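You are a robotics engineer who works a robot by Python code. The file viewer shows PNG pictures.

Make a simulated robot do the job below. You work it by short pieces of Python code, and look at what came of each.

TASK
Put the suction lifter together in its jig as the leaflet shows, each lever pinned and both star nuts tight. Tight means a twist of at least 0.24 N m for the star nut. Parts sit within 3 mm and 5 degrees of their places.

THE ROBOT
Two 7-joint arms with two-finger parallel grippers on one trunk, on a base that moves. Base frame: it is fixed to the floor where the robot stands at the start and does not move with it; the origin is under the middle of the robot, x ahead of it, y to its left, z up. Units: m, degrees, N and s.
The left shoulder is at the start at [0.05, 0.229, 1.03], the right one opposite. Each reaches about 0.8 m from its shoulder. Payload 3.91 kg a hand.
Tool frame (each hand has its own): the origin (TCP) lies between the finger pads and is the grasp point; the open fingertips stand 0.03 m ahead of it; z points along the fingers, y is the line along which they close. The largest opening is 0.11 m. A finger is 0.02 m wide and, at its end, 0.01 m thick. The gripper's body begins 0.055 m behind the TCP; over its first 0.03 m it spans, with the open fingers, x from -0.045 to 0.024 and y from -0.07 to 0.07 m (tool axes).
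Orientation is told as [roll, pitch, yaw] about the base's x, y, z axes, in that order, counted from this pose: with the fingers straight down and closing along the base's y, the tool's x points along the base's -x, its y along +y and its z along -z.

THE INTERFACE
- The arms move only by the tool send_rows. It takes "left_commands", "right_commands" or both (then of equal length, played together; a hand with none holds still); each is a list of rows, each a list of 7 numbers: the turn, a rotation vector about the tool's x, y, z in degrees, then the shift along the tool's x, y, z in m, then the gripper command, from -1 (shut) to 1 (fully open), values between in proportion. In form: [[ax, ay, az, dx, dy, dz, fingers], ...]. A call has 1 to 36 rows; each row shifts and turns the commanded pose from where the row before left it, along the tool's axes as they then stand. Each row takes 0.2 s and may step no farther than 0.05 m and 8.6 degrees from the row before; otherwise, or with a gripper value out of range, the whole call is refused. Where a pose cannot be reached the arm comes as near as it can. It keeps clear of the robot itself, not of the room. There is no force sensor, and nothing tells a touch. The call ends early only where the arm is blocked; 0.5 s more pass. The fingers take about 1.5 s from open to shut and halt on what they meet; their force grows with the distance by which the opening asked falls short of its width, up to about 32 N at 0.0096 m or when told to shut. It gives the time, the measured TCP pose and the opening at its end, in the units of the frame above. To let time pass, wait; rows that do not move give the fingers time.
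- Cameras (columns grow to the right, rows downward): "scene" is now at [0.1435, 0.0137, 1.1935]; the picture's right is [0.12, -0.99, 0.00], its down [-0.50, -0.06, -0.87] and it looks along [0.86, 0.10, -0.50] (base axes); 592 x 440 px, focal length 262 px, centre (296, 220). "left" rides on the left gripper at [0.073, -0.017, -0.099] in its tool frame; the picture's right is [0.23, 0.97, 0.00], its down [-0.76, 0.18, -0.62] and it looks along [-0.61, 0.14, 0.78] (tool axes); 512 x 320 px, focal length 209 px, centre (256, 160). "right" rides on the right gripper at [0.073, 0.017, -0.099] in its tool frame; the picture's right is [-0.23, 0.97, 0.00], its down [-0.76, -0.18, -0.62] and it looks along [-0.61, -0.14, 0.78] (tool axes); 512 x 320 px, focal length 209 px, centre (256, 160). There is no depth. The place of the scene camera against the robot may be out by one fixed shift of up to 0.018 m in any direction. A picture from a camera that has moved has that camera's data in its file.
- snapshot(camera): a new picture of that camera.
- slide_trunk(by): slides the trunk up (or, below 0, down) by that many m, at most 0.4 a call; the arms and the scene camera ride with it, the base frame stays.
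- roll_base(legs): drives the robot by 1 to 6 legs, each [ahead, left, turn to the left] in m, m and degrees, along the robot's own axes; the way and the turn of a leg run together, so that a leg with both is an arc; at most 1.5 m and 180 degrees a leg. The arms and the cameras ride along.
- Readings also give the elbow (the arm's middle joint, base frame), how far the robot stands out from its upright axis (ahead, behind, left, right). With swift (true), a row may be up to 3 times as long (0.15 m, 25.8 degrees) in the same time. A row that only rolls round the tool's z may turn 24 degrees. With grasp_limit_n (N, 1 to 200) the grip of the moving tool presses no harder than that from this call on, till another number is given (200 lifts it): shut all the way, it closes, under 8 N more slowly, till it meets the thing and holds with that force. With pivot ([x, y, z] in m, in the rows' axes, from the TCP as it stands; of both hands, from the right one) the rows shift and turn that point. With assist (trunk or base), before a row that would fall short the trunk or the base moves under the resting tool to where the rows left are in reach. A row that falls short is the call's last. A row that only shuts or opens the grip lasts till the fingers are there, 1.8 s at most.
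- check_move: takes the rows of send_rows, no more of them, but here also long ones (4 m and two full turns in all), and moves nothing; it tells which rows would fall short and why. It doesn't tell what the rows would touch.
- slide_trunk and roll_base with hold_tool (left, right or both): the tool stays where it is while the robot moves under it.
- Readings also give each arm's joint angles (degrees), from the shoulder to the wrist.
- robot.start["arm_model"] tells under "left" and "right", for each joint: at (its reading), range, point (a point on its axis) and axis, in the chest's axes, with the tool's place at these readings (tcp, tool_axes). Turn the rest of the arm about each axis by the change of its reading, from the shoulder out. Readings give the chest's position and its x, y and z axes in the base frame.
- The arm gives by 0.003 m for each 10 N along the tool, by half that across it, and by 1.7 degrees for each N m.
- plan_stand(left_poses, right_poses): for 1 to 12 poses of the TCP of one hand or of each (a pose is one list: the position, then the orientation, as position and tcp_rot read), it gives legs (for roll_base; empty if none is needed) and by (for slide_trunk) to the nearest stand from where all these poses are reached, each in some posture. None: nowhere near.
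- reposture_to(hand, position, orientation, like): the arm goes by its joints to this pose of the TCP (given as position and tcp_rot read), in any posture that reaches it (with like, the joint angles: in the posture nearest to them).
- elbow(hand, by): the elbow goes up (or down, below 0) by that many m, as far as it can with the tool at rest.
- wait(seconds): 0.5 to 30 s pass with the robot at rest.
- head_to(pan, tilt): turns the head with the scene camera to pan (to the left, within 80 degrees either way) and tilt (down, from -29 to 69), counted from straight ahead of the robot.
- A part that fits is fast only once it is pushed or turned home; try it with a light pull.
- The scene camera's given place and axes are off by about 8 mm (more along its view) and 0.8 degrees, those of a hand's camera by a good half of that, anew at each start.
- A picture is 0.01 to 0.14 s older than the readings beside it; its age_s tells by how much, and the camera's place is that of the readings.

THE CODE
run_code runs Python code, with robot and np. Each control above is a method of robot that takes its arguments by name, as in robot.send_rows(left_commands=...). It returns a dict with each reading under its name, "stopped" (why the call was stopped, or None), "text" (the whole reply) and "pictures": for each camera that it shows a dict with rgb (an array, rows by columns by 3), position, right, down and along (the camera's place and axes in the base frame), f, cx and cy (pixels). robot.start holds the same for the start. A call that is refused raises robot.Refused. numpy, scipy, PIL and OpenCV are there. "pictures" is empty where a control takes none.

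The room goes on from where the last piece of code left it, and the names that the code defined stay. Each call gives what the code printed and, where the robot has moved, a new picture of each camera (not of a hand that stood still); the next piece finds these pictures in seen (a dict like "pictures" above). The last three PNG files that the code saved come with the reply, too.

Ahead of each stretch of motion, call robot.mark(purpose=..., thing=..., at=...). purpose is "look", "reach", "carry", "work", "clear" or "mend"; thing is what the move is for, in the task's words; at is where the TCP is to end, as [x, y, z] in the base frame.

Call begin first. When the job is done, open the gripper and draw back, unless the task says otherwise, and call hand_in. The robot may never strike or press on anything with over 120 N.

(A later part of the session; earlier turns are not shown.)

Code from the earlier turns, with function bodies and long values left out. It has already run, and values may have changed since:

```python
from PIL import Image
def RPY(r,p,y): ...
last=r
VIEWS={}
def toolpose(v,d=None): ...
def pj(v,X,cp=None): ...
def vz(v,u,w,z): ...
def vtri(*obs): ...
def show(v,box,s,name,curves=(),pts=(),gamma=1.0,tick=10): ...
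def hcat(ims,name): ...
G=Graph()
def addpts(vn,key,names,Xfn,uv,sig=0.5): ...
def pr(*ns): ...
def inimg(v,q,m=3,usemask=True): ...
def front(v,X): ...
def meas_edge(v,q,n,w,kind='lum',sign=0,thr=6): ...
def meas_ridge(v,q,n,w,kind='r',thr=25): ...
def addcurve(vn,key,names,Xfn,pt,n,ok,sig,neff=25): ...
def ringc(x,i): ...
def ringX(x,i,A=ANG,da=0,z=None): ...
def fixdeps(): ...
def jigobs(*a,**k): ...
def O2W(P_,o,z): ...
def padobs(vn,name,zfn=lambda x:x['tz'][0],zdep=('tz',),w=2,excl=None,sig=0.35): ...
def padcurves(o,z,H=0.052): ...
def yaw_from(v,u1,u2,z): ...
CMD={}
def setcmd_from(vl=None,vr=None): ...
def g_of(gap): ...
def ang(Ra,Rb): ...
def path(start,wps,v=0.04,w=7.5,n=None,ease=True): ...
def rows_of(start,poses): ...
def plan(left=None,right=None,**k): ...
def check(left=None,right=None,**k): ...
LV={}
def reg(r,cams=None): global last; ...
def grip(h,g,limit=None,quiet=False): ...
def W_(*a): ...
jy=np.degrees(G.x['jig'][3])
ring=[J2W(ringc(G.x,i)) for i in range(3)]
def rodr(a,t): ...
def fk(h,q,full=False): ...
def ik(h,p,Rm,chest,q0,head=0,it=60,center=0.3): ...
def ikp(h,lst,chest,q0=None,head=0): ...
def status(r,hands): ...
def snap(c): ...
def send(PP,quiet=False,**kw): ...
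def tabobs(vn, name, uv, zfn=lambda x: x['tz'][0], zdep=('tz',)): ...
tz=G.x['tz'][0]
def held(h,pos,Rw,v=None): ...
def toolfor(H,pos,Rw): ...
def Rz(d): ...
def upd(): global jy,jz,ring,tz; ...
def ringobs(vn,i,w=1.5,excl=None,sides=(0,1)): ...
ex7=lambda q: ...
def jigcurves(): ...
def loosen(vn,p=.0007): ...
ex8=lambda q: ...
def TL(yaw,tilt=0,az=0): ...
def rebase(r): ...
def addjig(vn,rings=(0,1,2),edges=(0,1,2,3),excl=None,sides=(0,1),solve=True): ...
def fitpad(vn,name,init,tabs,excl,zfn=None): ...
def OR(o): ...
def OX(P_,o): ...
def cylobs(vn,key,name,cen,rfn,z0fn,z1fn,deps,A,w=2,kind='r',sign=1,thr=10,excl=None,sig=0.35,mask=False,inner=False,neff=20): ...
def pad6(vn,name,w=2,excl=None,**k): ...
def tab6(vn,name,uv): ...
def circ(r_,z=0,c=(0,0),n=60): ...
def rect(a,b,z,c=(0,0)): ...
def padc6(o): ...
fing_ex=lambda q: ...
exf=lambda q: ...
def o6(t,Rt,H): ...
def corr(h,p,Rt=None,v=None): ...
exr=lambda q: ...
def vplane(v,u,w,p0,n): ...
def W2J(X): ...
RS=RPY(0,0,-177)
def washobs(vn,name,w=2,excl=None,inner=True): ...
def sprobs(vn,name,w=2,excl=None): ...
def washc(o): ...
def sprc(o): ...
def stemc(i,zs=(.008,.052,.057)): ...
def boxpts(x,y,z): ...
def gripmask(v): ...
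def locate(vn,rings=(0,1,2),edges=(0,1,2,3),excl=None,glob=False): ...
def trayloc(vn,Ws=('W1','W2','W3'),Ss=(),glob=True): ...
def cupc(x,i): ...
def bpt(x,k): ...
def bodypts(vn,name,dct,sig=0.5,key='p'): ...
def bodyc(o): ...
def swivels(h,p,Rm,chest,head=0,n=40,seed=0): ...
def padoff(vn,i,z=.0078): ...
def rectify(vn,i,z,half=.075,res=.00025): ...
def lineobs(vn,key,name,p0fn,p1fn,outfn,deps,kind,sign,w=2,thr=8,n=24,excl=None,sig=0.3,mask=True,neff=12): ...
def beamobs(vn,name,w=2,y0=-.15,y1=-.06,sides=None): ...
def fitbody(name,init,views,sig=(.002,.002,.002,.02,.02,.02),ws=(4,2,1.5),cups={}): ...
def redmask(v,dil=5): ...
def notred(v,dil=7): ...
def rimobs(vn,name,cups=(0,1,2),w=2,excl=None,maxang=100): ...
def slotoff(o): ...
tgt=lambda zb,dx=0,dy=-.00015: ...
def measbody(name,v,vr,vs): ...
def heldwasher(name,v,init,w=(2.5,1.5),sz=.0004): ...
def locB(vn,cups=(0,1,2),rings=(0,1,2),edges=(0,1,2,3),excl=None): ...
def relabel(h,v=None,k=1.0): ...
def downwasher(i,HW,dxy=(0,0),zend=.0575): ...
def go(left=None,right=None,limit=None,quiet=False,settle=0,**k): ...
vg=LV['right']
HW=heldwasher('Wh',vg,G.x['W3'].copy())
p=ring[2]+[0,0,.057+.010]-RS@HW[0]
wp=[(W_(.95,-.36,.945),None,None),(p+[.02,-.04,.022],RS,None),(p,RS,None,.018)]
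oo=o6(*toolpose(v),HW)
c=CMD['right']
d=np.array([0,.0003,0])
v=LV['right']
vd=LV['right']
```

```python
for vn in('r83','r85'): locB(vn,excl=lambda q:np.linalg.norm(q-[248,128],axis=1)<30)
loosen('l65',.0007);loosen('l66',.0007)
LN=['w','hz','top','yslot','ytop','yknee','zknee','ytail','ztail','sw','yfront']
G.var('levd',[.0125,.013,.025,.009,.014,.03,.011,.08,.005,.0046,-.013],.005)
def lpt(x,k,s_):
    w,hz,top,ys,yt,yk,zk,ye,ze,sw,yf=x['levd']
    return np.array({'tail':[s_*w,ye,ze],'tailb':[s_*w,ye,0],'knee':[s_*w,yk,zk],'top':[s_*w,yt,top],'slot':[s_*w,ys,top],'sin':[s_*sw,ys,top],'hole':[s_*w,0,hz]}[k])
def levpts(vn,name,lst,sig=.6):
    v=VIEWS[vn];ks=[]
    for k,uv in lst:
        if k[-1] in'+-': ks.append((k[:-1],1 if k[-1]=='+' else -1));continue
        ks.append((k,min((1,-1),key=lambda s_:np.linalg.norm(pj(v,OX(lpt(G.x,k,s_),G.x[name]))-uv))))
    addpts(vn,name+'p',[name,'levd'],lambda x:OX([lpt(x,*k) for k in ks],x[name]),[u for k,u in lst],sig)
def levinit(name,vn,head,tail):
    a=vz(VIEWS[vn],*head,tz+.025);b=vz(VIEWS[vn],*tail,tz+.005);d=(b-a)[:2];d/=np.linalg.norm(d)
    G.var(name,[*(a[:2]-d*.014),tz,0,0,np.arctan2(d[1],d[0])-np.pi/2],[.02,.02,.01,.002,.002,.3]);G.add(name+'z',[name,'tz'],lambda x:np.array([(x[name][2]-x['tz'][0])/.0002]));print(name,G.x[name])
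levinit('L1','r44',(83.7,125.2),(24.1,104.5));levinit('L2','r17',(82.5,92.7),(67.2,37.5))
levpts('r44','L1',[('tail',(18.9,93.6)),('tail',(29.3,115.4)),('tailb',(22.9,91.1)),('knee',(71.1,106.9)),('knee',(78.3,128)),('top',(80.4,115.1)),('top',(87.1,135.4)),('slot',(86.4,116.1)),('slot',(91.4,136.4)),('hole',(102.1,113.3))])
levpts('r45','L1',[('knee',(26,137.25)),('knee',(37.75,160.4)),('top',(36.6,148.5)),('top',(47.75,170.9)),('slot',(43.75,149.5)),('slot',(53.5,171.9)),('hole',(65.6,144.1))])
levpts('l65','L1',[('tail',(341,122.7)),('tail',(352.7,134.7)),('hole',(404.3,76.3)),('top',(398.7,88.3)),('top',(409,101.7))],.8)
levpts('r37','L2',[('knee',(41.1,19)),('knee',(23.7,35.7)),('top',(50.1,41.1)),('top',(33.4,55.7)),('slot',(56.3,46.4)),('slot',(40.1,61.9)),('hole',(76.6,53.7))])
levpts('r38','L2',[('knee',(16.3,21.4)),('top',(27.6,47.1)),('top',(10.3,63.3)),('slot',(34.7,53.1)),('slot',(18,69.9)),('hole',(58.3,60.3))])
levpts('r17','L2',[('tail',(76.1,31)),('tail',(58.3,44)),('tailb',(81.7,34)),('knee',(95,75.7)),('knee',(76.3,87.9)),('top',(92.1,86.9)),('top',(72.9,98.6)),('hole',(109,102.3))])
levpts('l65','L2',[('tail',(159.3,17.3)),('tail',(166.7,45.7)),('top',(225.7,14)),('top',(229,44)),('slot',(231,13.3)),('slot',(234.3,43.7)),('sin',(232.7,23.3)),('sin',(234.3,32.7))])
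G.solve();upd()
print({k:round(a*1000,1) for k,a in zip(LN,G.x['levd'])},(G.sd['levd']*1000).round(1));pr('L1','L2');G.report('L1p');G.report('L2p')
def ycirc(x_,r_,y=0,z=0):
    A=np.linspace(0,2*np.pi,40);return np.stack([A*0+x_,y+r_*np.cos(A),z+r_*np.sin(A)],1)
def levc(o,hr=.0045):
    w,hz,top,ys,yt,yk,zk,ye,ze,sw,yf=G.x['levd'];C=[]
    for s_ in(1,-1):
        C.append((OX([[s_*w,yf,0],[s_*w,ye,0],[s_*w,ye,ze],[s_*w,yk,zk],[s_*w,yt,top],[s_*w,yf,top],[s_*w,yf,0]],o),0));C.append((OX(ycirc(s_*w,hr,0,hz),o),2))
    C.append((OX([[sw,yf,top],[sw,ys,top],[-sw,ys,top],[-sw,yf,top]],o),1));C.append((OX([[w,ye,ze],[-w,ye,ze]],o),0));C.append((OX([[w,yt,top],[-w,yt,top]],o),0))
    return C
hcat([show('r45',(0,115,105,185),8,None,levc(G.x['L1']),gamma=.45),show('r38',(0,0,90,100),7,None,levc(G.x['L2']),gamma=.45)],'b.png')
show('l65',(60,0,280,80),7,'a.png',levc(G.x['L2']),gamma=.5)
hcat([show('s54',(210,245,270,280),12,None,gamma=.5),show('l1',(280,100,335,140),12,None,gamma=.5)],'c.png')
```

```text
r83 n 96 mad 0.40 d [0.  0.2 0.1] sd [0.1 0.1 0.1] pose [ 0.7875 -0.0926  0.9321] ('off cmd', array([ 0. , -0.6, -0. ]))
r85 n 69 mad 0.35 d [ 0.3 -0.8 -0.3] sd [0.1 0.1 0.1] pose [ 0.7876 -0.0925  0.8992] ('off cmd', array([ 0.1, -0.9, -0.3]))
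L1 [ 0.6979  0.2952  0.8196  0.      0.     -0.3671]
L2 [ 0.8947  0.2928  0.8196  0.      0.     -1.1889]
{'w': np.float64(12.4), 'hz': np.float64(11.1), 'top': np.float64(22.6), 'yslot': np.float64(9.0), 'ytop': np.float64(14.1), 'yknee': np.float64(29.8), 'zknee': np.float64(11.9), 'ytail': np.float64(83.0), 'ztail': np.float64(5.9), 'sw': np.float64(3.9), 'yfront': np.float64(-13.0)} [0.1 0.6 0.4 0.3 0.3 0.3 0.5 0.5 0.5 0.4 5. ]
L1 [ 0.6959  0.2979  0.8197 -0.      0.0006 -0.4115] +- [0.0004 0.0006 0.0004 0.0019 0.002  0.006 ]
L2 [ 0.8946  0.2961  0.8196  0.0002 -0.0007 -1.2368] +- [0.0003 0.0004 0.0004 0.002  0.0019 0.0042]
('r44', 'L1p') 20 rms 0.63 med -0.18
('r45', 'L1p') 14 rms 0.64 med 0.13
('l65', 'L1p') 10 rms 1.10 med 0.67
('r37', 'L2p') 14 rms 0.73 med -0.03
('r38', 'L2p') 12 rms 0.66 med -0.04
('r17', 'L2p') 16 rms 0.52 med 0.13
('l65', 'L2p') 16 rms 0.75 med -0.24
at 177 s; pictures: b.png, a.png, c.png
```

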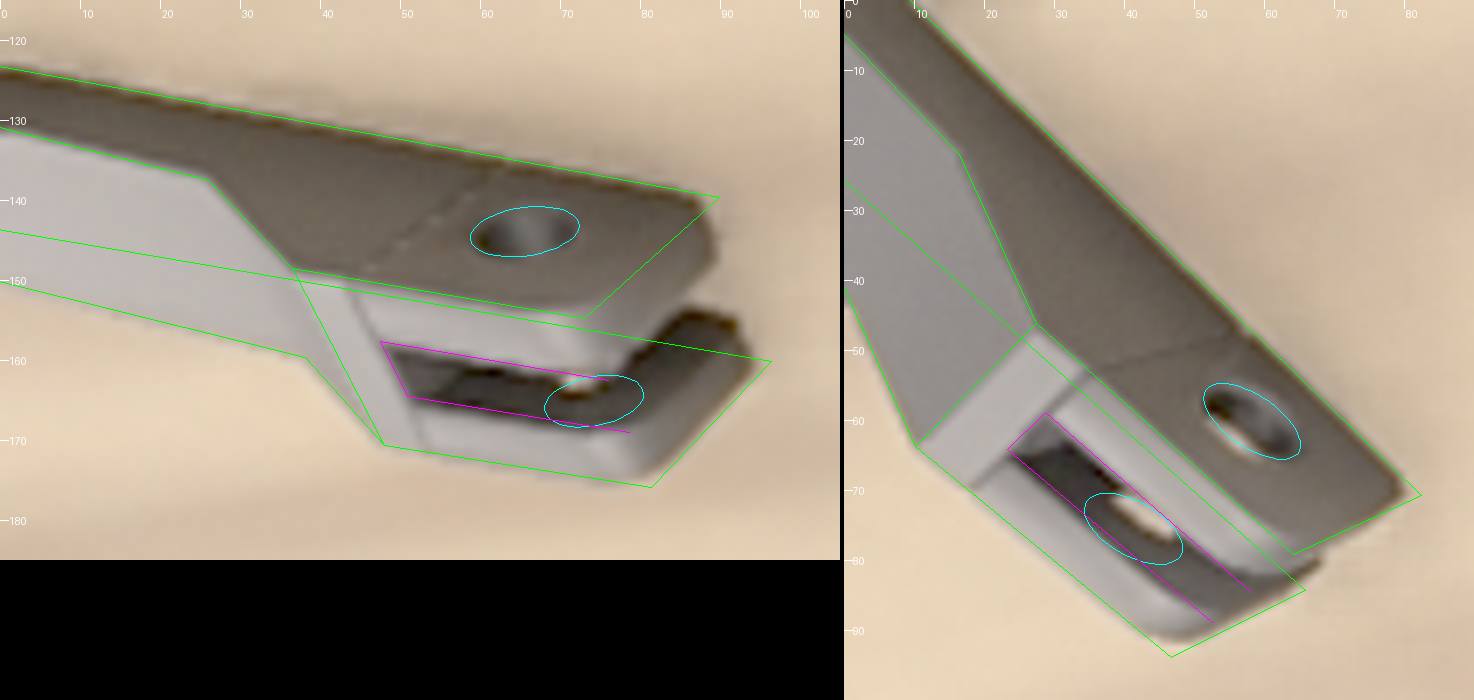

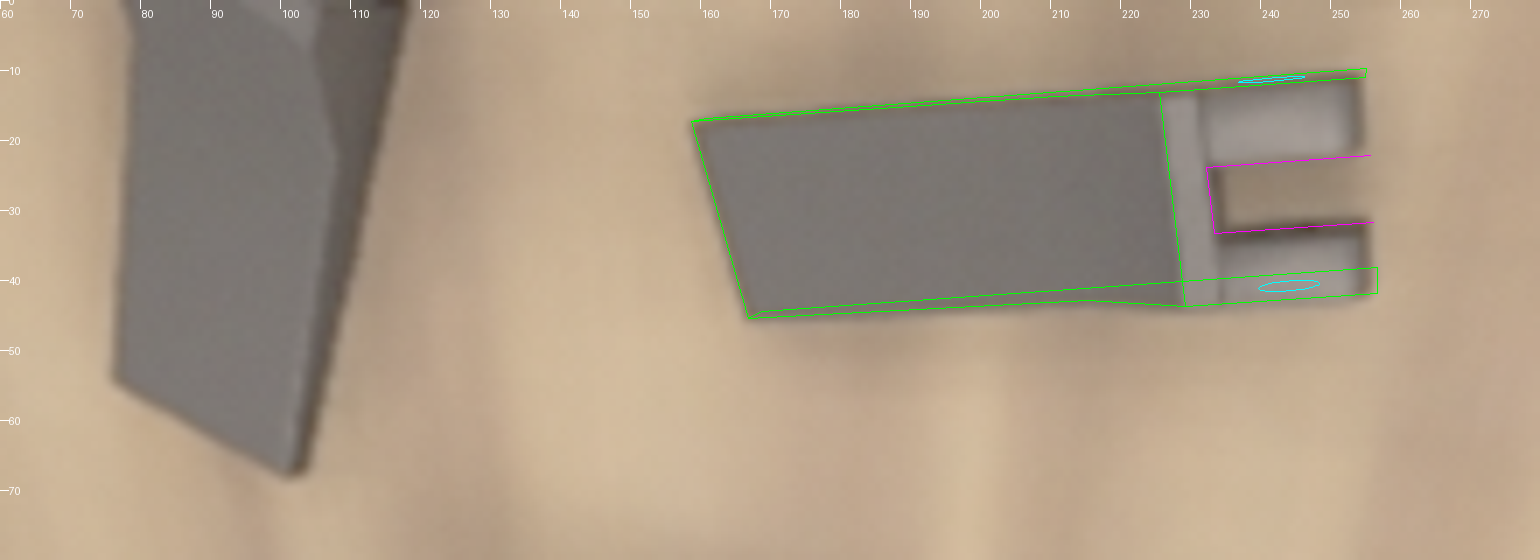

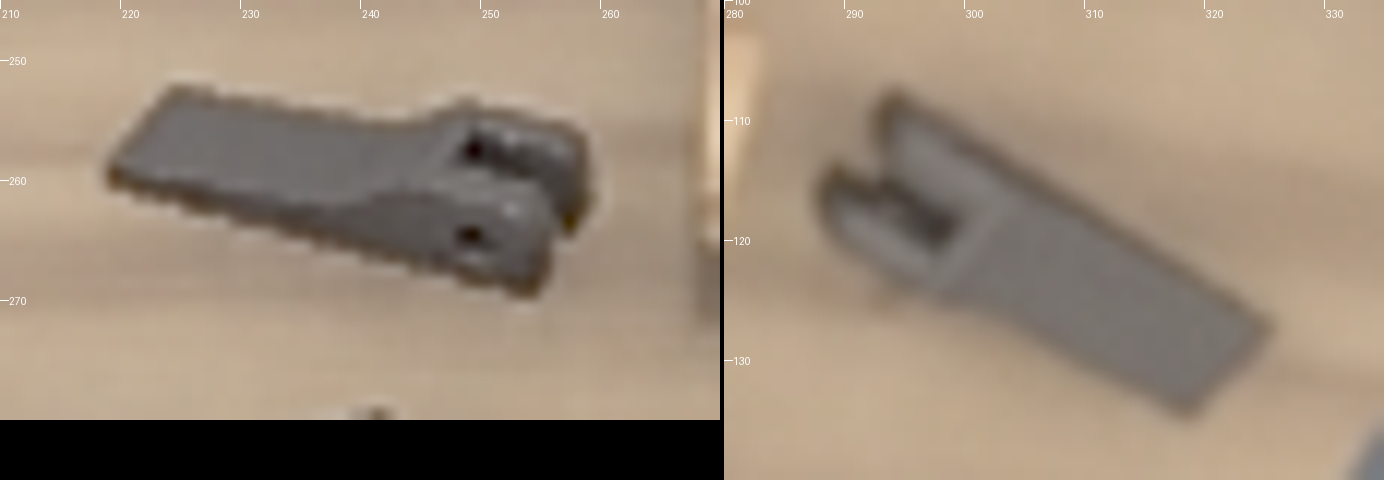

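```python
import time
print({k:(v if not isinstance(v,(dict,str)) else '..') for k,v in last.items()})
Image.fromarray(VIEWS['s85']['rgb']).resize((1184,880),Image.BICUBIC).save('a.png')
Image.fromarray(VIEWS['l66']['rgb']).resize((1024,640),Image.BICUBIC).save('b.png')
Image.fromarray(VIEWS['r85']['rgb']).resize((1024,640),Image.BICUBIC).save('c.png')
```

```text
{'stopped': None, 'text': '..', 't': 177.1, 'left_position': [0.8692, 0.342, 0.9815], 'left_tcp_rot': [-0.2, 0.4, 92.6], 'left_finger_gap': 0.0749, 'left_joint angles': [111.9, 69.0, -105.3, 108.1, -80.9, 92.1, -49.2], 'left_elbow': [0.618, 0.5128, 1.156], 'right_position': [0.7867, -0.091, 0.9007], 'right_tcp_rot': [0.0, 0.0, -176.8], 'right_finger_gap': 0.0461, 'right_joint angles': [93.7, 35.2, -98.3, 124.9, -91.1, 83.2, 86.5], 'right_elbow': [0.7639, -0.3925, 1.1247], "right joints allow a turn about the tool's z of": [80.0, -250.0], 'trunk travel left (down, up)': [-0.332, 0.171], 'robot x, y, heading': [0.4508, 0.0023, 0.1], 'stands out': [0.477, 0.295, 0.577, 0.453], 'chest position': [0.4503, 0.0007, 1.1107], 'chest axes': [[1.0, 0.0014, 0.0], [-0.0014, 1.0, 0.0], [0.0, 0.0, 1.0]], 'head pan, tilt': [-0.1, 35.0], 'pictures': '..'}
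at 177 s; pictures: a.png, b.png, c.png
```

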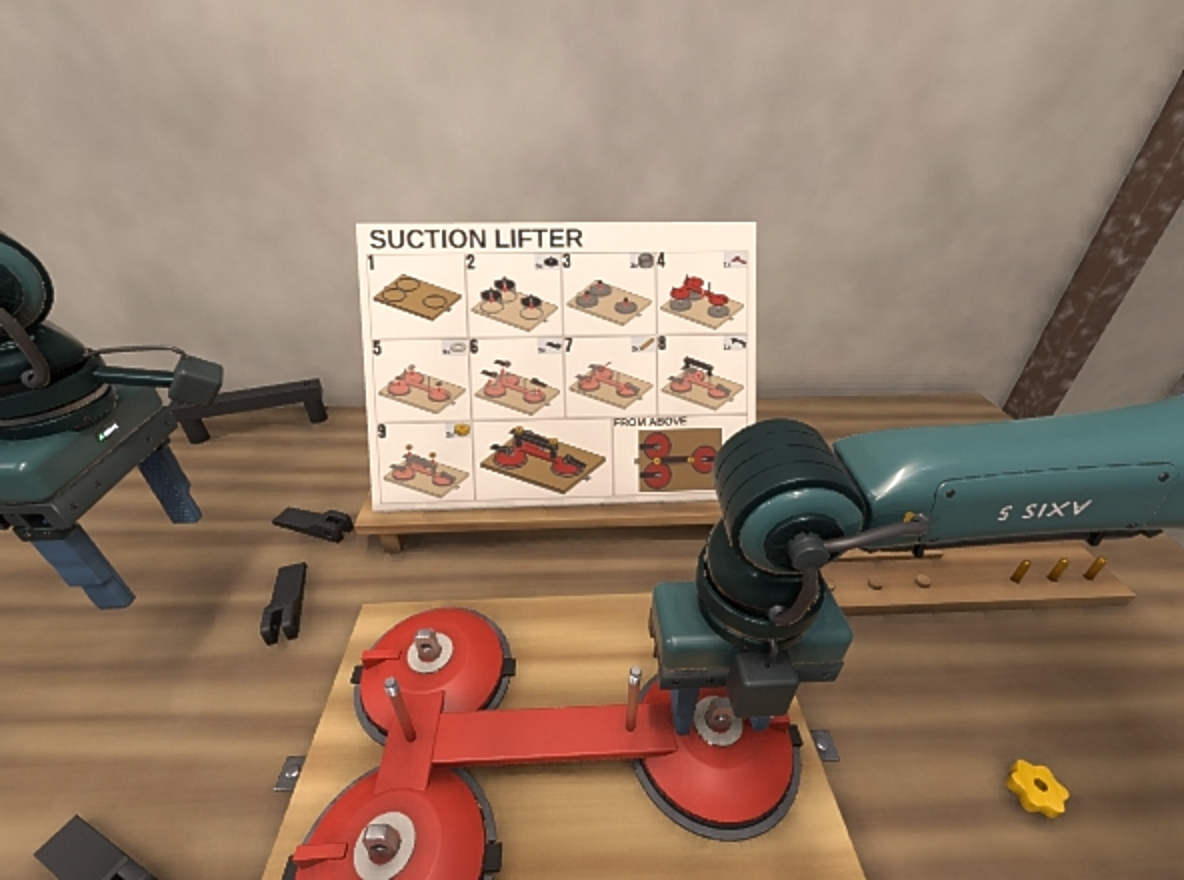

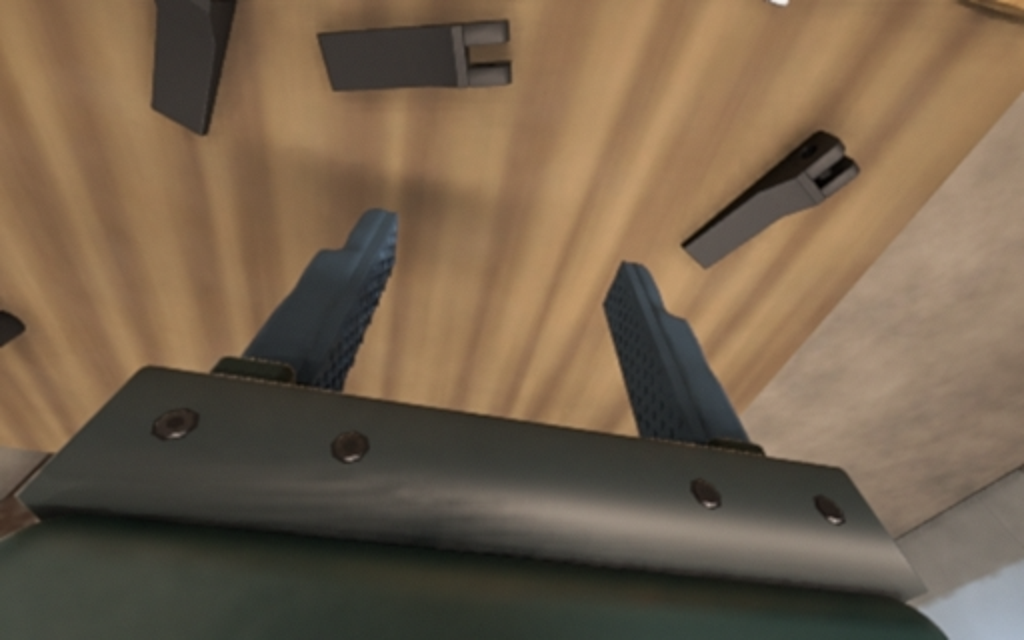

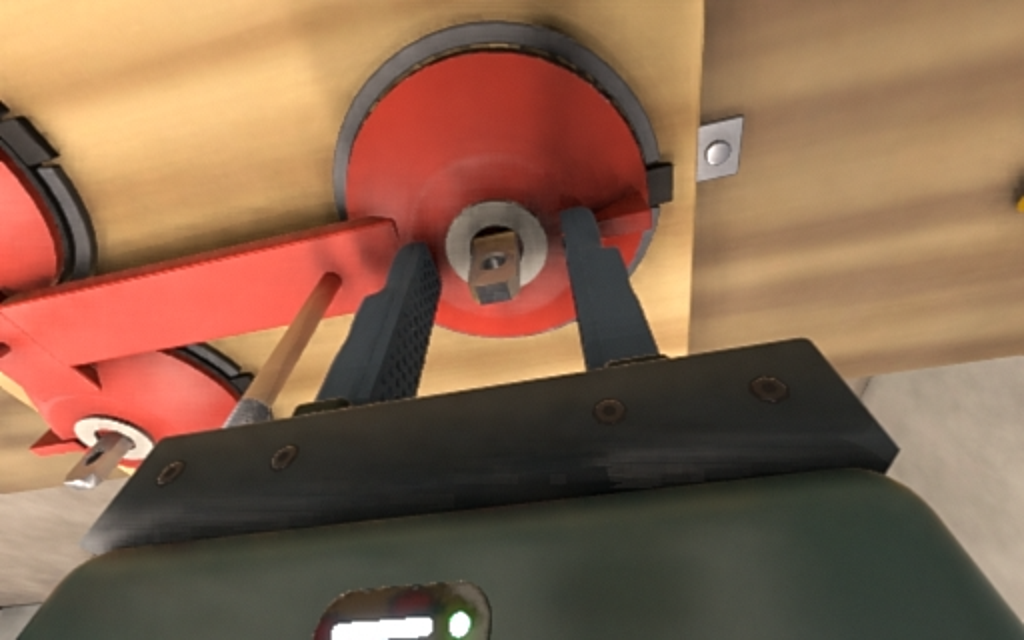

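```python
a=show('l66',(330,55,440,145),8,None,gamma=.6)
b=show('s85',(130,245,185,280),14,None,gamma=.6)
hcat([a,b],'a.png')
a=show('l66',(150,0,270,60),8,None,levc(G.x['L2']),gamma=.6)
b=show('s85',(120,275,165,328),12,None,levc(G.x['L2']),gamma=.6)
hcat([a,b],'b.png')
print([k for k in G.F if 'L1' in str(k) or 'L2' in str(k)])
pr('levd','L1','L2')
```

```text
['L1z', 'L2z', ('r44', 'L1p'), ('r45', 'L1p'), ('l65', 'L1p'), ('r37', 'L2p'), ('r38', 'L2p'), ('r17', 'L2p'), ('l65', 'L2p')]
levd [ 0.0124  0.0111  0.0226  0.009   0.0141  0.0298  0.0119  0.083   0.0059  0.0039 -0.013 ] +- [0.0001 0.0006 0.0004 0.0003 0.0003 0.0003 0.0005 0.0004 0.0005 0.0004 0.005 ]
L1 [ 0.6959  0.2979  0.8197 -0.      0.0006 -0.4115] +- [0.0004 0.0006 0.0004 0.0019 0.002  0.006 ]
L2 [ 0.8946  0.2961  0.8196  0.0002 -0.0007 -1.2368] +- [0.0003 0.0004 0.0004 0.002  0.0019 0.0042]
at 177 s; pictures: a.png, b.png
```

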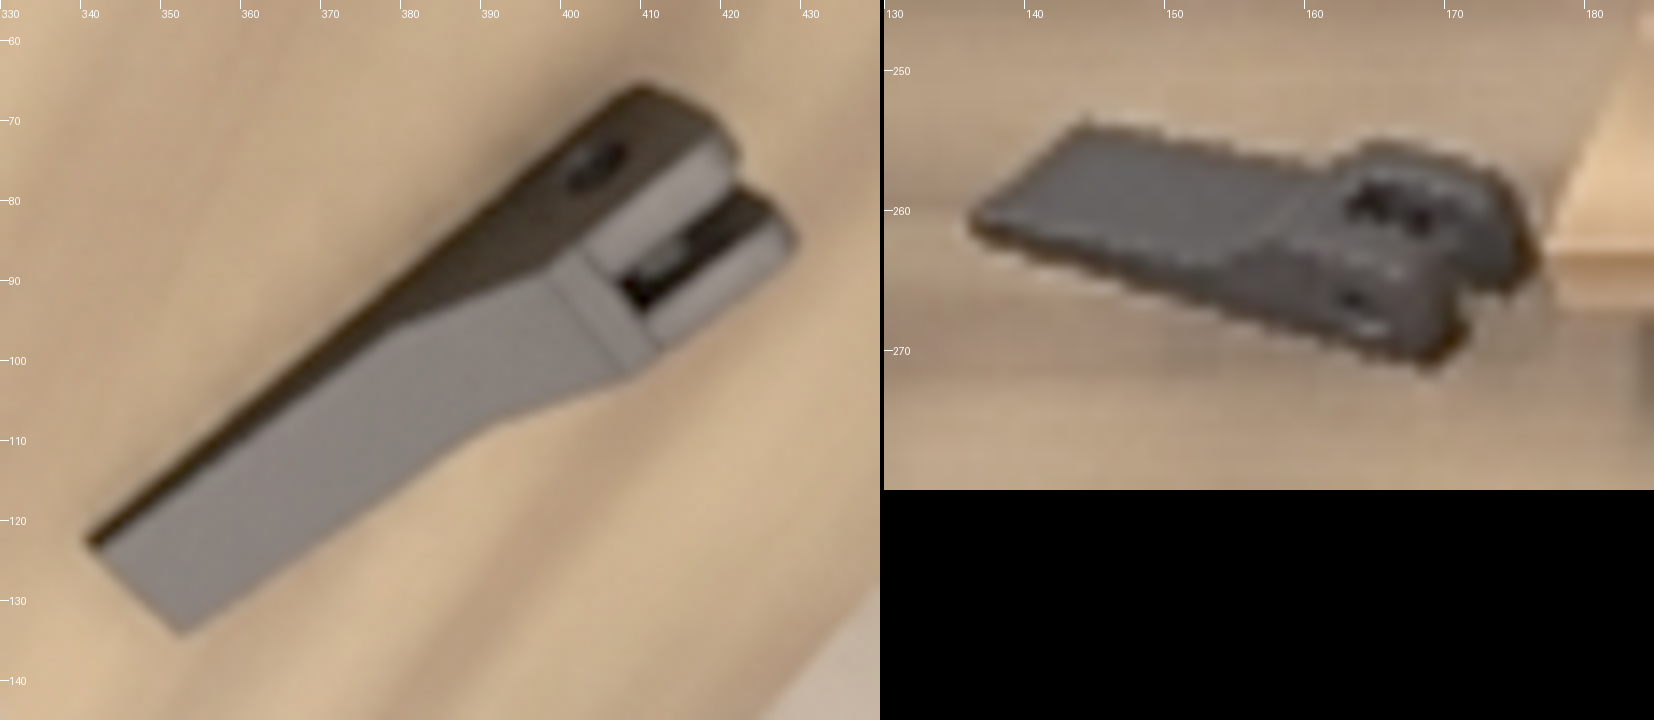

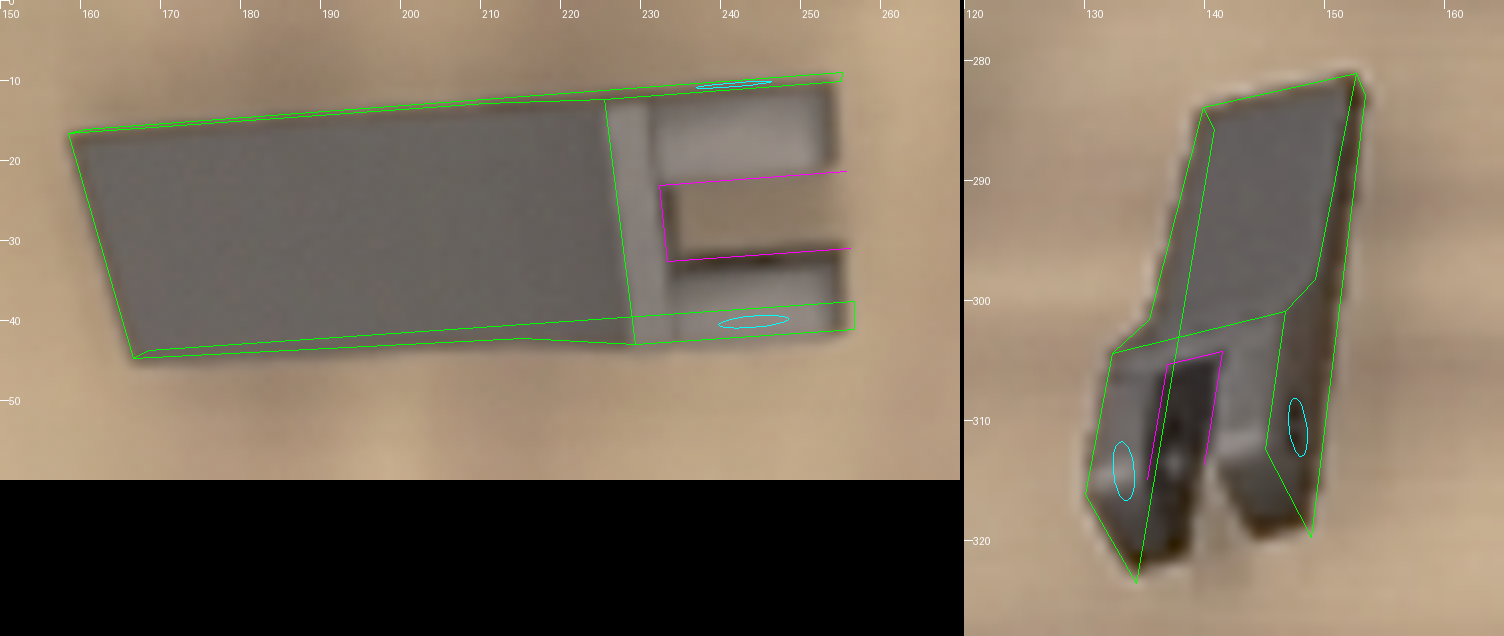

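```python
levinit('L3','l66',(404,95),(347,128))
levpts('l66','L3',[('tail',(341.3,124.2)),('tail',(352.7,134.6)),('knee',(378.7,96.2)),('knee',(391.3,108.8)),('top',(398.4,88.8)),('top',(408.6,102.3)),('slot',(402.7,85.3)),('slot',(413.0,99.2)),('hole',(404.6,75.6))])
levpts('s85','L3',[('tail',(135.9,260.5)),('tail',(143.5,253.8)),('hole',(164.3,266.9))])
levpts('s54','L3',[('tail',(219,259.2)),('tail',(224.3,252.3)),('hole',(249.3,264.6))])
levpts('l1','L3',[('tail',(325.8,127.3)),('tail',(318.8,135))])
levpts('l65','L3',[('tail',(76,54)),('tail',(101.5,67.5))]) if False else None
G.solve(free=['L3']);G.report('L3');pr('L3')
levpts('l66','L2',[('tail',(158.8,16.9)),('tail',(166.2,45.2)),('top',(225.5,12.6)),('top',(229.3,43.3))])
G.solve(free=['L3','L2','L1','levd','v_l66','v_l65','v_s85']);G.report('L3');pr('L3','L2','L1','levd');print(np.degrees([G.x[k][5] for k in('L1','L2','L3')]))
a=show('l66',(330,55,440,145),8,None,levc(G.x['L3']),gamma=.6)
b=show('s85',(130,245,185,280),14,None,levc(G.x['L3']),gamma=.6)
hcat([a,b],'a.png')
a=show('s54',(200,90,340,290),5,None)
b=show('s85',(150,90,290,290),5,None)
hcat([a,b],'b.png')
```

```text
L3 [ 0.6987  0.297   0.8196  0.      0.     -0.406 ]
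L3z 1 rms 0.17 med 0.17
('l66', 'L3p') 18 rms 0.82 med -0.06
('s85', 'L3p') 6 rms 216.96 med 46.45
('s54', 'L3p') 6 rms 185.73 med 96.76
('l1', 'L3p') 4 rms 232.01 med -77.77
L3 [ 0.6966  0.2984  0.8196  0.0003 -0.0001 -0.4226] +- [0.0004 0.0003 0.0002 0.002  0.002  0.0092]
L3z 1 rms 0.13 med 0.13
('l66', 'L3p') 18 rms 0.74 med -0.01
('s85', 'L3p') 6 rms 216.14 med 46.64
('s54', 'L3p') 6 rms 185.34 med 96.81
('l1', 'L3p') 4 rms 231.63 med -77.77
L3 [ 0.6969  0.2981  0.8196  0.0002 -0.0001 -0.4211] +- [0.0008 0.0006 0.0002 0.002  0.002  0.0099]
L2 [ 0.8946  0.296   0.8196  0.0003 -0.0005 -1.2361] +- [0.0002 0.0004 0.0002 0.0019 0.0019 0.0036]
L1 [ 0.696   0.2978  0.8196 -0.0001  0.0006 -0.4104] +- [0.0003 0.0005 0.0002 0.0019 0.002  0.0055]
levd [ 0.0124  0.0112  0.0227  0.009   0.0141  0.03    0.0119  0.0831  0.0059  0.0039 -0.013 ] +- [0.0001 0.0005 0.0003 0.0003 0.0003 0.0003 0.0004 0.0004 0.0004 0.0004 0.005 ]
[-23.5152 -70.8259 -24.1267]
at 177 s; pictures: a.png, b.png
```

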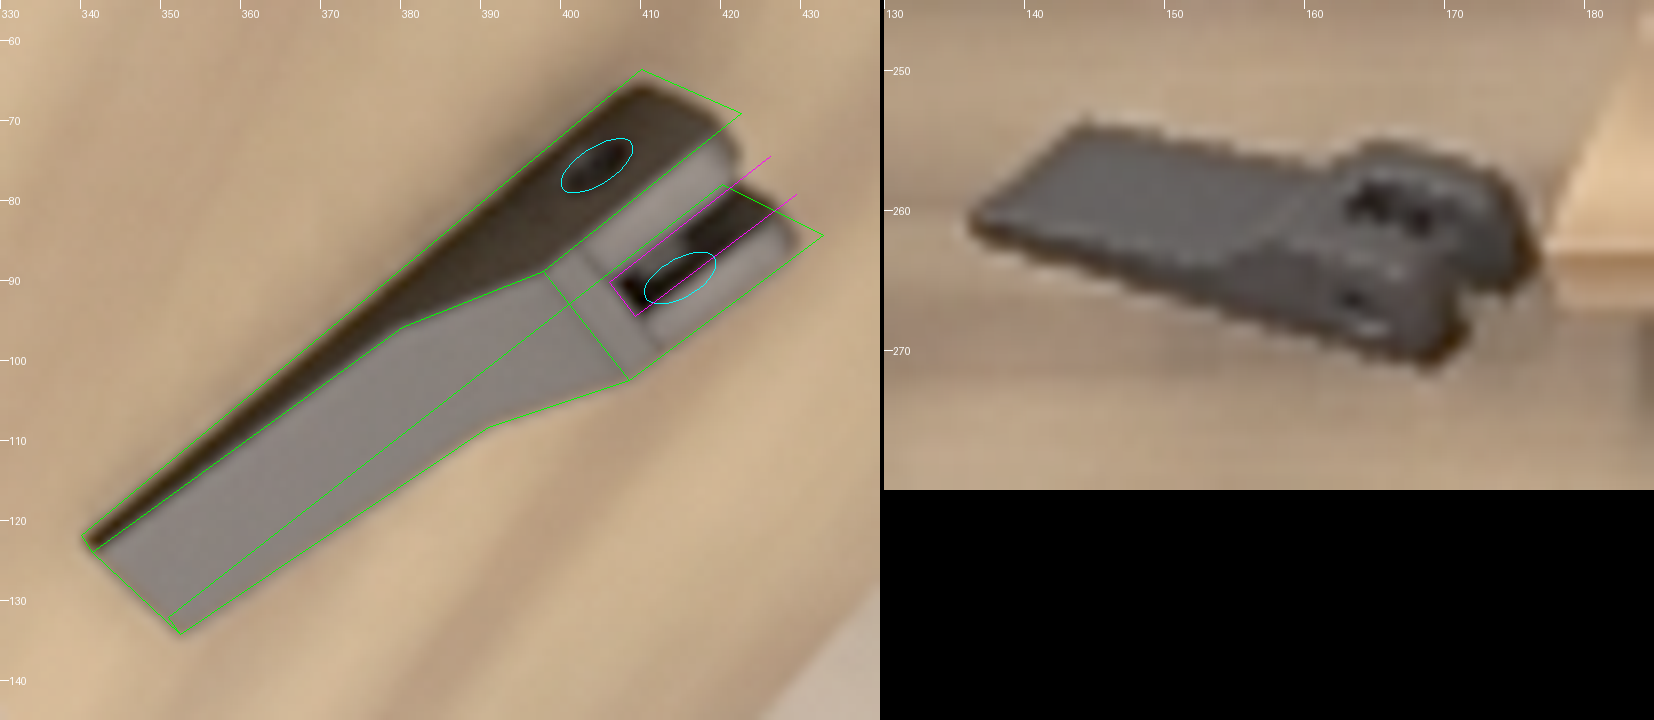

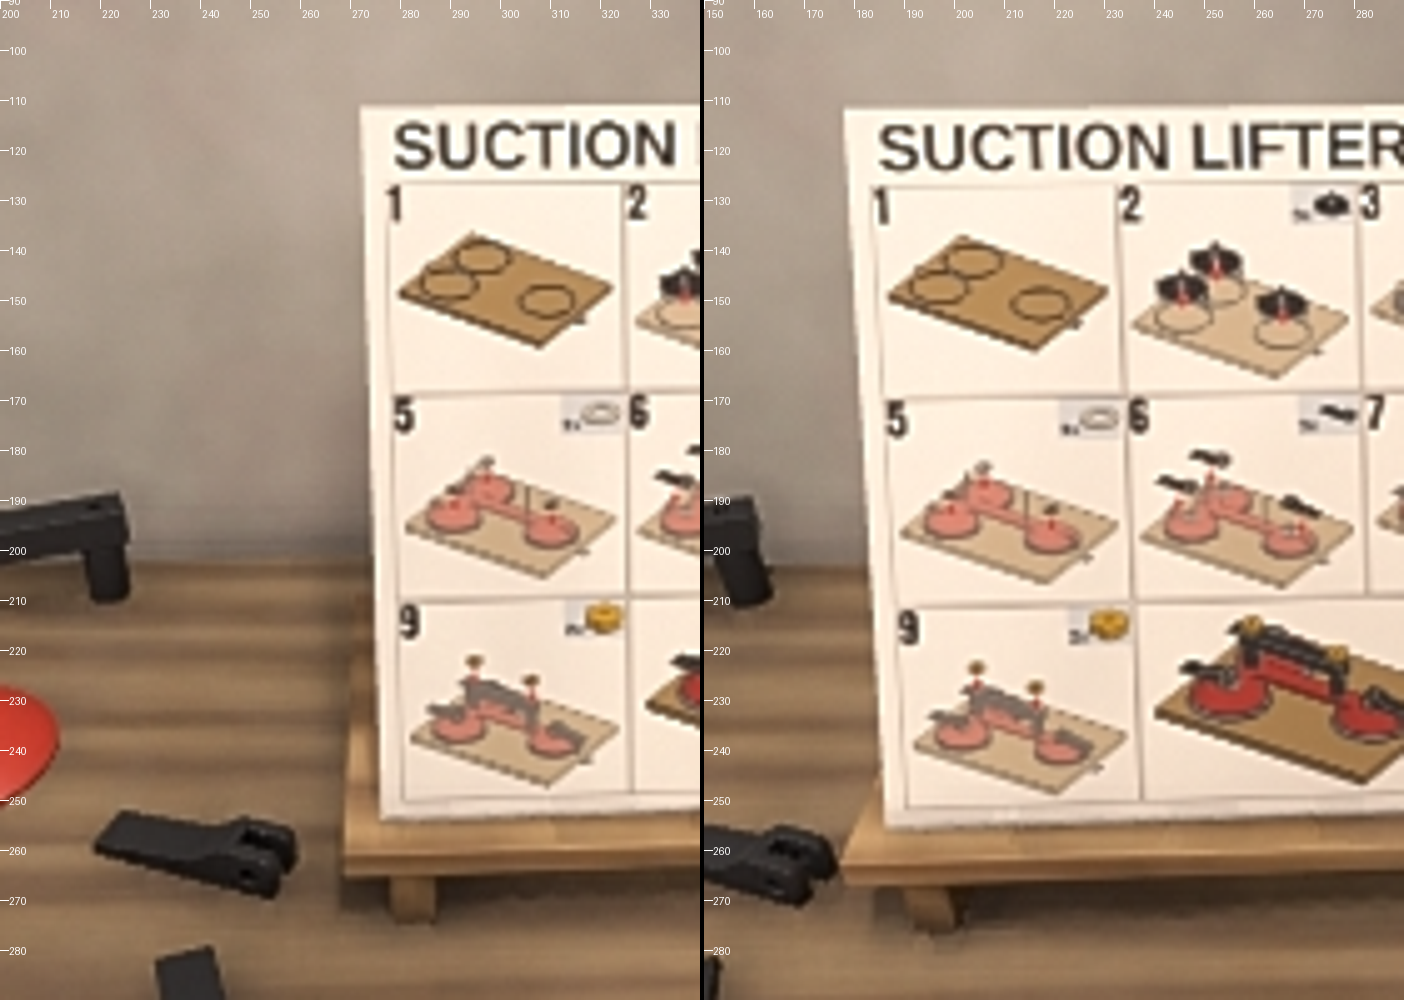

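```python
for k in [k for k in G.F if 'L3' in str(k)]: G.F.pop(k)
levpts('l66','L1',[('tail',(341.3,124.2)),('tail',(352.7,134.6)),('knee',(378.7,96.2)),('knee',(391.3,108.8)),('top',(398.4,88.8)),('top',(408.6,102.3)),('slot',(402.7,85.3)),('slot',(413.0,99.2)),('hole',(404.6,75.6))])
levinit('L3','s85',(161,260),(139.7,257))
levpts('s85','L3',[('tail+',(143.5,253.8)),('tail-',(135.9,260.5)),('hole-',(164.3,266.9))])
levpts('s54','L3',[('tail-',(219,259.2)),('tail+',(224.3,252.3)),('hole-',(249.3,264.6))])
G.solve(free=['L3'])
levpts('l1','L3',[('tail',(325.8,127.3)),('tail',(318.8,135))])
levpts('l65','L3',[('tail',(76,54)),('tail',(101.5,67.5))])
G.solve(free=['L3','L2','L1','levd','v_l66','v_l65','v_s85']);G.report('L3');pr('L3','L2','L1','levd');print(np.degrees([G.x[k][5] for k in('L1','L2','L3')]))
a=show('l66',(60,0,135,80),8,None,levc(G.x['L3']),gamma=.6)
b=show('s85',(130,245,185,280),14,None,levc(G.x['L3']),gamma=.6)
hcat([a,b],'a.png')
print('board TL',vtri(('s54',272,111.2),('s85',178,111.6)))
print('board BL',vtri(('s54',276,254),('s85',186,255.3)))
print('ledge FL top',vtri(('s54',269,262),('s85',177.5,263.3)))
```

```text
L3 [ 1.0167  0.2946  0.8196  0.      0.     -0.4177]
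L3z 1 rms 0.02 med 0.02
('s85', 'L3p') 6 rms 0.26 med -0.00
('s54', 'L3p') 6 rms 0.87 med 0.14
('l1', 'L3p') 4 rms 0.21 med 0.18
('l65', 'L3p') 4 rms 0.55 med 0.36
L3 [ 1.0267  0.2958  0.8196 -0.0001 -0.     -0.316 ] +- [0.0012 0.0006 0.0002 0.002  0.002  0.0137]
L2 [ 0.8946  0.2962  0.8196  0.0003 -0.0007 -1.2361] +- [0.0002 0.0003 0.0002 0.0019 0.0019 0.0035]
L1 [ 0.6958  0.2981  0.8196 -0.0001  0.0006 -0.4133] +- [0.0003 0.0004 0.0002 0.0019 0.0019 0.0051]
levd [ 0.0125  0.0111  0.0225  0.009   0.0141  0.03    0.0116  0.0831  0.0056  0.0039 -0.013 ] +- [0.0001 0.0004 0.0003 0.0003 0.0003 0.0003 0.0004 0.0004 0.0004 0.0004 0.005 ]
[-23.6797 -70.8252 -18.1063]
board TL (array([1.1616, 0.2476, 1.1333]), [0.0003, 0.0004])
board BL (array([1.0087, 0.2391, 0.8716]), [0.0004, 0.0004])
ledge FL top (array([0.9924, 0.2535, 0.8634]), [0.0005, 0.0005])
at 177 s; pictures: a.png
```

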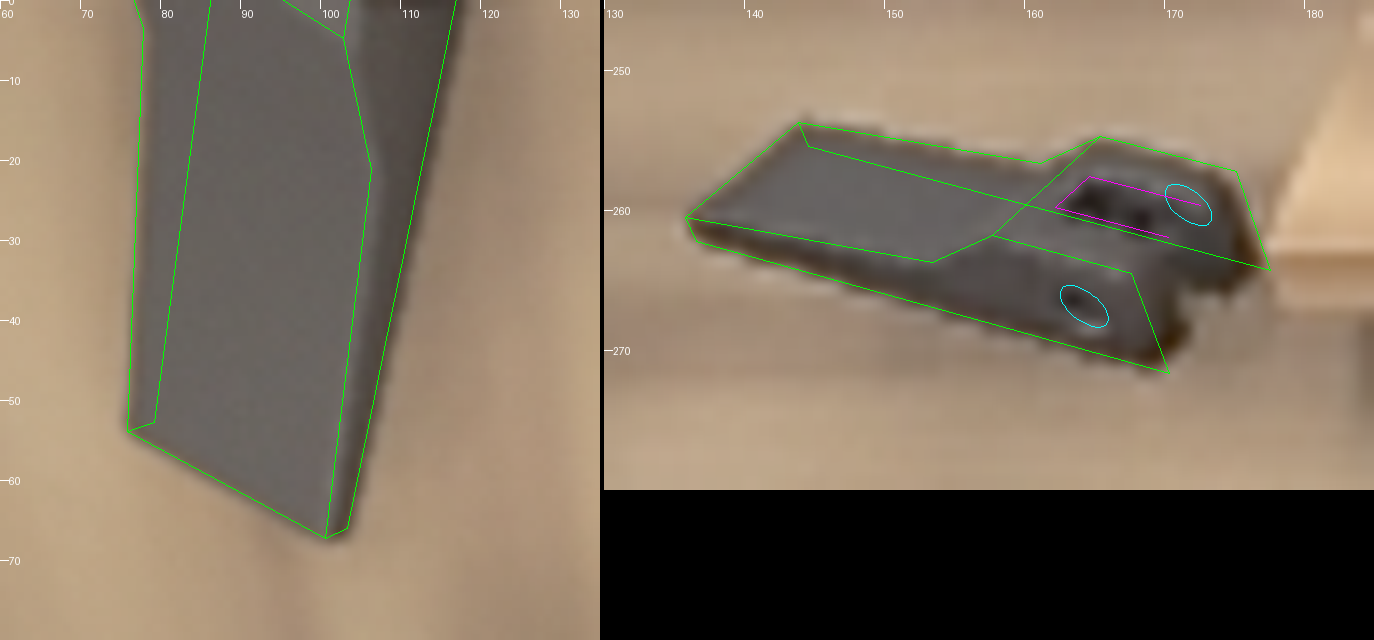

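```python
pr('pin1b','pin1t','pin2b','pin2t','pin3b','pin3t')
ex=np.array([np.cos(np.radians(jy)),np.sin(np.radians(jy)),0]);ey=np.array([-ex[1],ex[0],0]);ez=np.array([0,0,1.])
def levgrip(o,tilt=0,yg=.022,tip=.002):
    psi=np.degrees(o[5]);Rt=TL(psi+90,tilt,psi-90);c=OX([0,yg,tip+.008*np.sin(np.radians(tilt))],o)
    return c-.031*Rt[:,2],Rt
def levat(i,z=.032): return np.r_[ring[i][:2],jz+z,0,0,np.radians(jy+(-180 if i==2 else 0))]
ch=np.array(last['chest position'])
L=[]
for nm,i,t in(('L1',0,0),('L3',1,15),('L2',2,0)):
    p,Rt=levgrip(G.x[nm],t);L.append((nm,p,Rt));p2,R2=levgrip(levat(i),t)
    if i==2: L.append(('mid',np.array([.84,.12,.99]),RPY(0,0,-35)))
    L.append(('st%d'%i,p2,R2))
ikp('left',L,ch)
def pinpick(c,al,az):
    Rt=TL(az+180,al,az);return np.array(c)-.024*Rt[:,2],Rt
def pinins(c,u,al):
    a=np.radians(al);z=np.cos(a)*u-np.sin(a)*ez;x=-np.sin(a)*u-np.cos(a)*ez
    Rt=np.stack([x,np.cross(z,x),z],1);return np.array(c)-.024*z,Rt
hz=jz+.0438
for al in(55,62):
  for b in((.45,0),(.45,.12),(.35,.1),(.30,.1),(.30,.2)):
    c=np.array([b[0],b[1],1.11]);print('al',al,'base',b)
    for nm,(p,Rt) in (('pick az0',pinpick([.9527,-.518,.856],al,0)),('pick az-30',pinpick([.9527,-.518,.856],al,-30)),('s0',pinins(np.r_[ring[0][:2],hz]-.035*ex,ex,al)),('s1',pinins(np.r_[ring[1][:2],hz]+.035*ex,-ex,al)),('s2',pinins(np.r_[ring[2][:2],hz]-.035*ex,ex,al))):
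        s=swivels('right',p,Rt,c,n=10)
        print('   ',nm,len(s),max(s,key=lambda a:a[1]) if s else None)
```

```text
pin1b [ 0.9481 -0.4383  0.8361] +- [0.]
pin1t [ 0.9474 -0.4369  0.8616] +- [0.]
pin2b [ 0.9494 -0.4773  0.8367] +- [0.]
pin2t [ 0.951  -0.4785  0.8605] +- [0.]
pin3b [ 0.9527 -0.5186  0.8355] +- [0.]
pin3t [ 0.9515 -0.5168  0.8617] +- [0.]
  L1       [  57.   91.  -75.  143. -104.   78.  -61.] err 0.000 margin 1 elbow [0.51 0.54 1.11]
  st0      [  94.   49. -100.  144.  -94.   84.    9.] err 0.010 margin 0 elbow [0.72 0.45 1.12]
  L3       [  82.   38.  -90.   48.  -77.   85. -100.] err 0.000 margin 30 elbow [0.76 0.4  1.08]
  st1      [ 84.  56. -87. 120. -88.  76. -24.] err 0.000 margin 24 elbow [0.69 0.48 1.09]
  L2       [  83.   58.  -93.   99.  -95.   82. -120.] err 0.000 margin 33 elbow [0.68 0.48 1.09]
  mid      [ 107.   38.  -96.  115.  -76.   89. -139.] err 0.000 margin 26 elbow [0.75 0.41 1.18]
  st2      [  94.   -5.  -97.   93.  -86.   82. -170.] err 0.000 margin 2 elbow [0.81 0.18 1.13]
al 55 base (0.45, 0)
    pick az0 7 (np.float64(1.11), 36, [74.0, 92.0, -99.0, 100.0, -128.0, 13.0, 38.0])
    pick az-30 7 (np.float64(1.02), 3, [-0.0, 74.0, -13.0, 109.0, -161.0, 56.0, 73.0])
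    s0 0 None
    s1 0 None
    s2 0 None
al 55 base (0.45, 0.12)
    pick az0 7 (np.float64(1.1), 48, [73.0, 89.0, -99.0, 74.0, -32.0, 18.0, -59.0])
    pick az-30 7 (np.float64(1.09), 14, [16.0, 88.0, -38.0, 90.0, -150.0, 31.0, 73.0])
    s0 8 (np.float64(1.13), 3, [95.0, -11.0, -105.0, 141.0, -117.0, 106.0, -31.0])
    s1 7 (np.float64(1.15), 17, [100.0, -6.0, -125.0, 53.0, -34.0, 94.0, 43.0])
    s2 0 None
al 55 base (0.35, 0.1)
    pick az0 7 (np.float64(1.06), 54, [61.0, 71.0, -74.0, 56.0, -57.0, 25.0, -41.0])
    pick az-30 7 (np.float64(1.08), 22, [76.0, 71.0, -96.0, 72.0, -142.0, 31.0, 69.0])
    s0 9 (np.float64(1.12), 15, [94.0, 2.0, -104.0, 129.0, -125.0, 97.0, -55.0])
    s1 0 None
    s2 8 (np.float64(1.07), 2, [78.0, 61.0, -91.0, 142.0, -138.0, 81.0, -98.0])
al 55 base (0.3, 0.1)
    pick az0 7 (np.float64(1.04), 34, [65.0, 58.0, -71.0, 36.0, -57.0, 32.0, -48.0])
    pick az-30 7 (np.float64(1.08), 32, [81.0, 60.0, -104.0, 56.0, -132.0, 27.0, 63.0])
    s0 9 (np.float64(1.11), 21, [91.0, 8.0, -102.0, 123.0, -128.0, 94.0, -66.0])
    s1 0 None
    s2 8 (np.float64(1.07), 12, [78.0, 58.0, -89.0, 132.0, -135.0, 77.0, -104.0])
al 55 base (0.3, 0.2)
    pick az0 0 None
    pick az-30 0 None
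    s0 8 (np.float64(1.09), 6, [86.0, 30.0, -100.0, 138.0, -135.0, 94.0, -74.0])
    s1 0 None
    s2 8 (np.float64(1.09), 14, [74.0, 77.0, -85.0, 130.0, -129.0, 64.0, -121.0])
al 62 base (0.45, 0)
    pick az0 2 (np.float64(1.11), 43, [42.0, 93.0, -73.0, 101.0, -21.0, -9.0, -69.0])
    pick az-30 0 None
    s0 0 None
    s1 0 None
    s2 0 None
al 62 base (0.45, 0.12)
    pick az0 4 (np.float64(1.1), 24, [92.0, 90.0, -123.0, 74.0, 9.0, 16.0, -99.0])
    pick az-30 1 (np.float64(0.91), 9, [-5.0, 49.0, 20.0, 92.0, -155.0, 43.0, 27.0])
    s0 7 (np.float64(1.14), 4, [96.0, -6.0, -102.0, 140.0, -113.0, 100.0, -36.0])
    s1 7 (np.float64(1.12), 20, [94.0, 2.0, -105.0, 63.0, -57.0, 95.0, 55.0])
    s2 0 None
al 62 base (0.35, 0.1)
    pick az0 7 (np.float64(1.05), 55, [55.0, 72.0, -72.0, 57.0, -36.0, 18.0, -61.0])
    pick az-30 6 (np.float64(1.06), 2, [65.0, 71.0, -85.0, 74.0, -162.0, 31.0, 83.0])
    s0 7 (np.float64(1.11), 17, [91.0, 6.0, -99.0, 127.0, -119.0, 96.0, -61.0])
    s1 0 None
    s2 7 (np.float64(1.07), 6, [78.0, 60.0, -87.0, 138.0, -127.0, 83.0, -103.0])
al 62 base (0.3, 0.1)
    pick az0 7 (np.float64(1.03), 37, [59.0, 59.0, -64.0, 39.0, -47.0, 26.0, -60.0])
    pick az-30 6 (np.float64(1.05), 9, [66.0, 61.0, -82.0, 59.0, -155.0, 28.0, 73.0])
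    s0 7 (np.float64(1.11), 24, [91.0, 10.0, -99.0, 120.0, -120.0, 91.0, -71.0])
    s1 0 None
    s2 7 (np.float64(1.07), 16, [78.0, 56.0, -85.0, 128.0, -125.0, 80.0, -109.0])
al 62 base (0.3, 0.2)
    pick az0 0 None
    pick az-30 6 (np.float64(1.03), 13, [68.0, 48.0, -75.0, 15.0, -78.0, 14.0, -16.0])
    s0 7 (np.float64(1.08), 10, [85.0, 31.0, -95.0, 134.0, -126.0, 93.0, -80.0])
    s1 0 None
    s2 7 (np.float64(1.08), 18, [73.0, 74.0, -80.0, 126.0, -119.0, 70.0, -127.0])
at 177 s; pictures: none, as the robot has not moved
```

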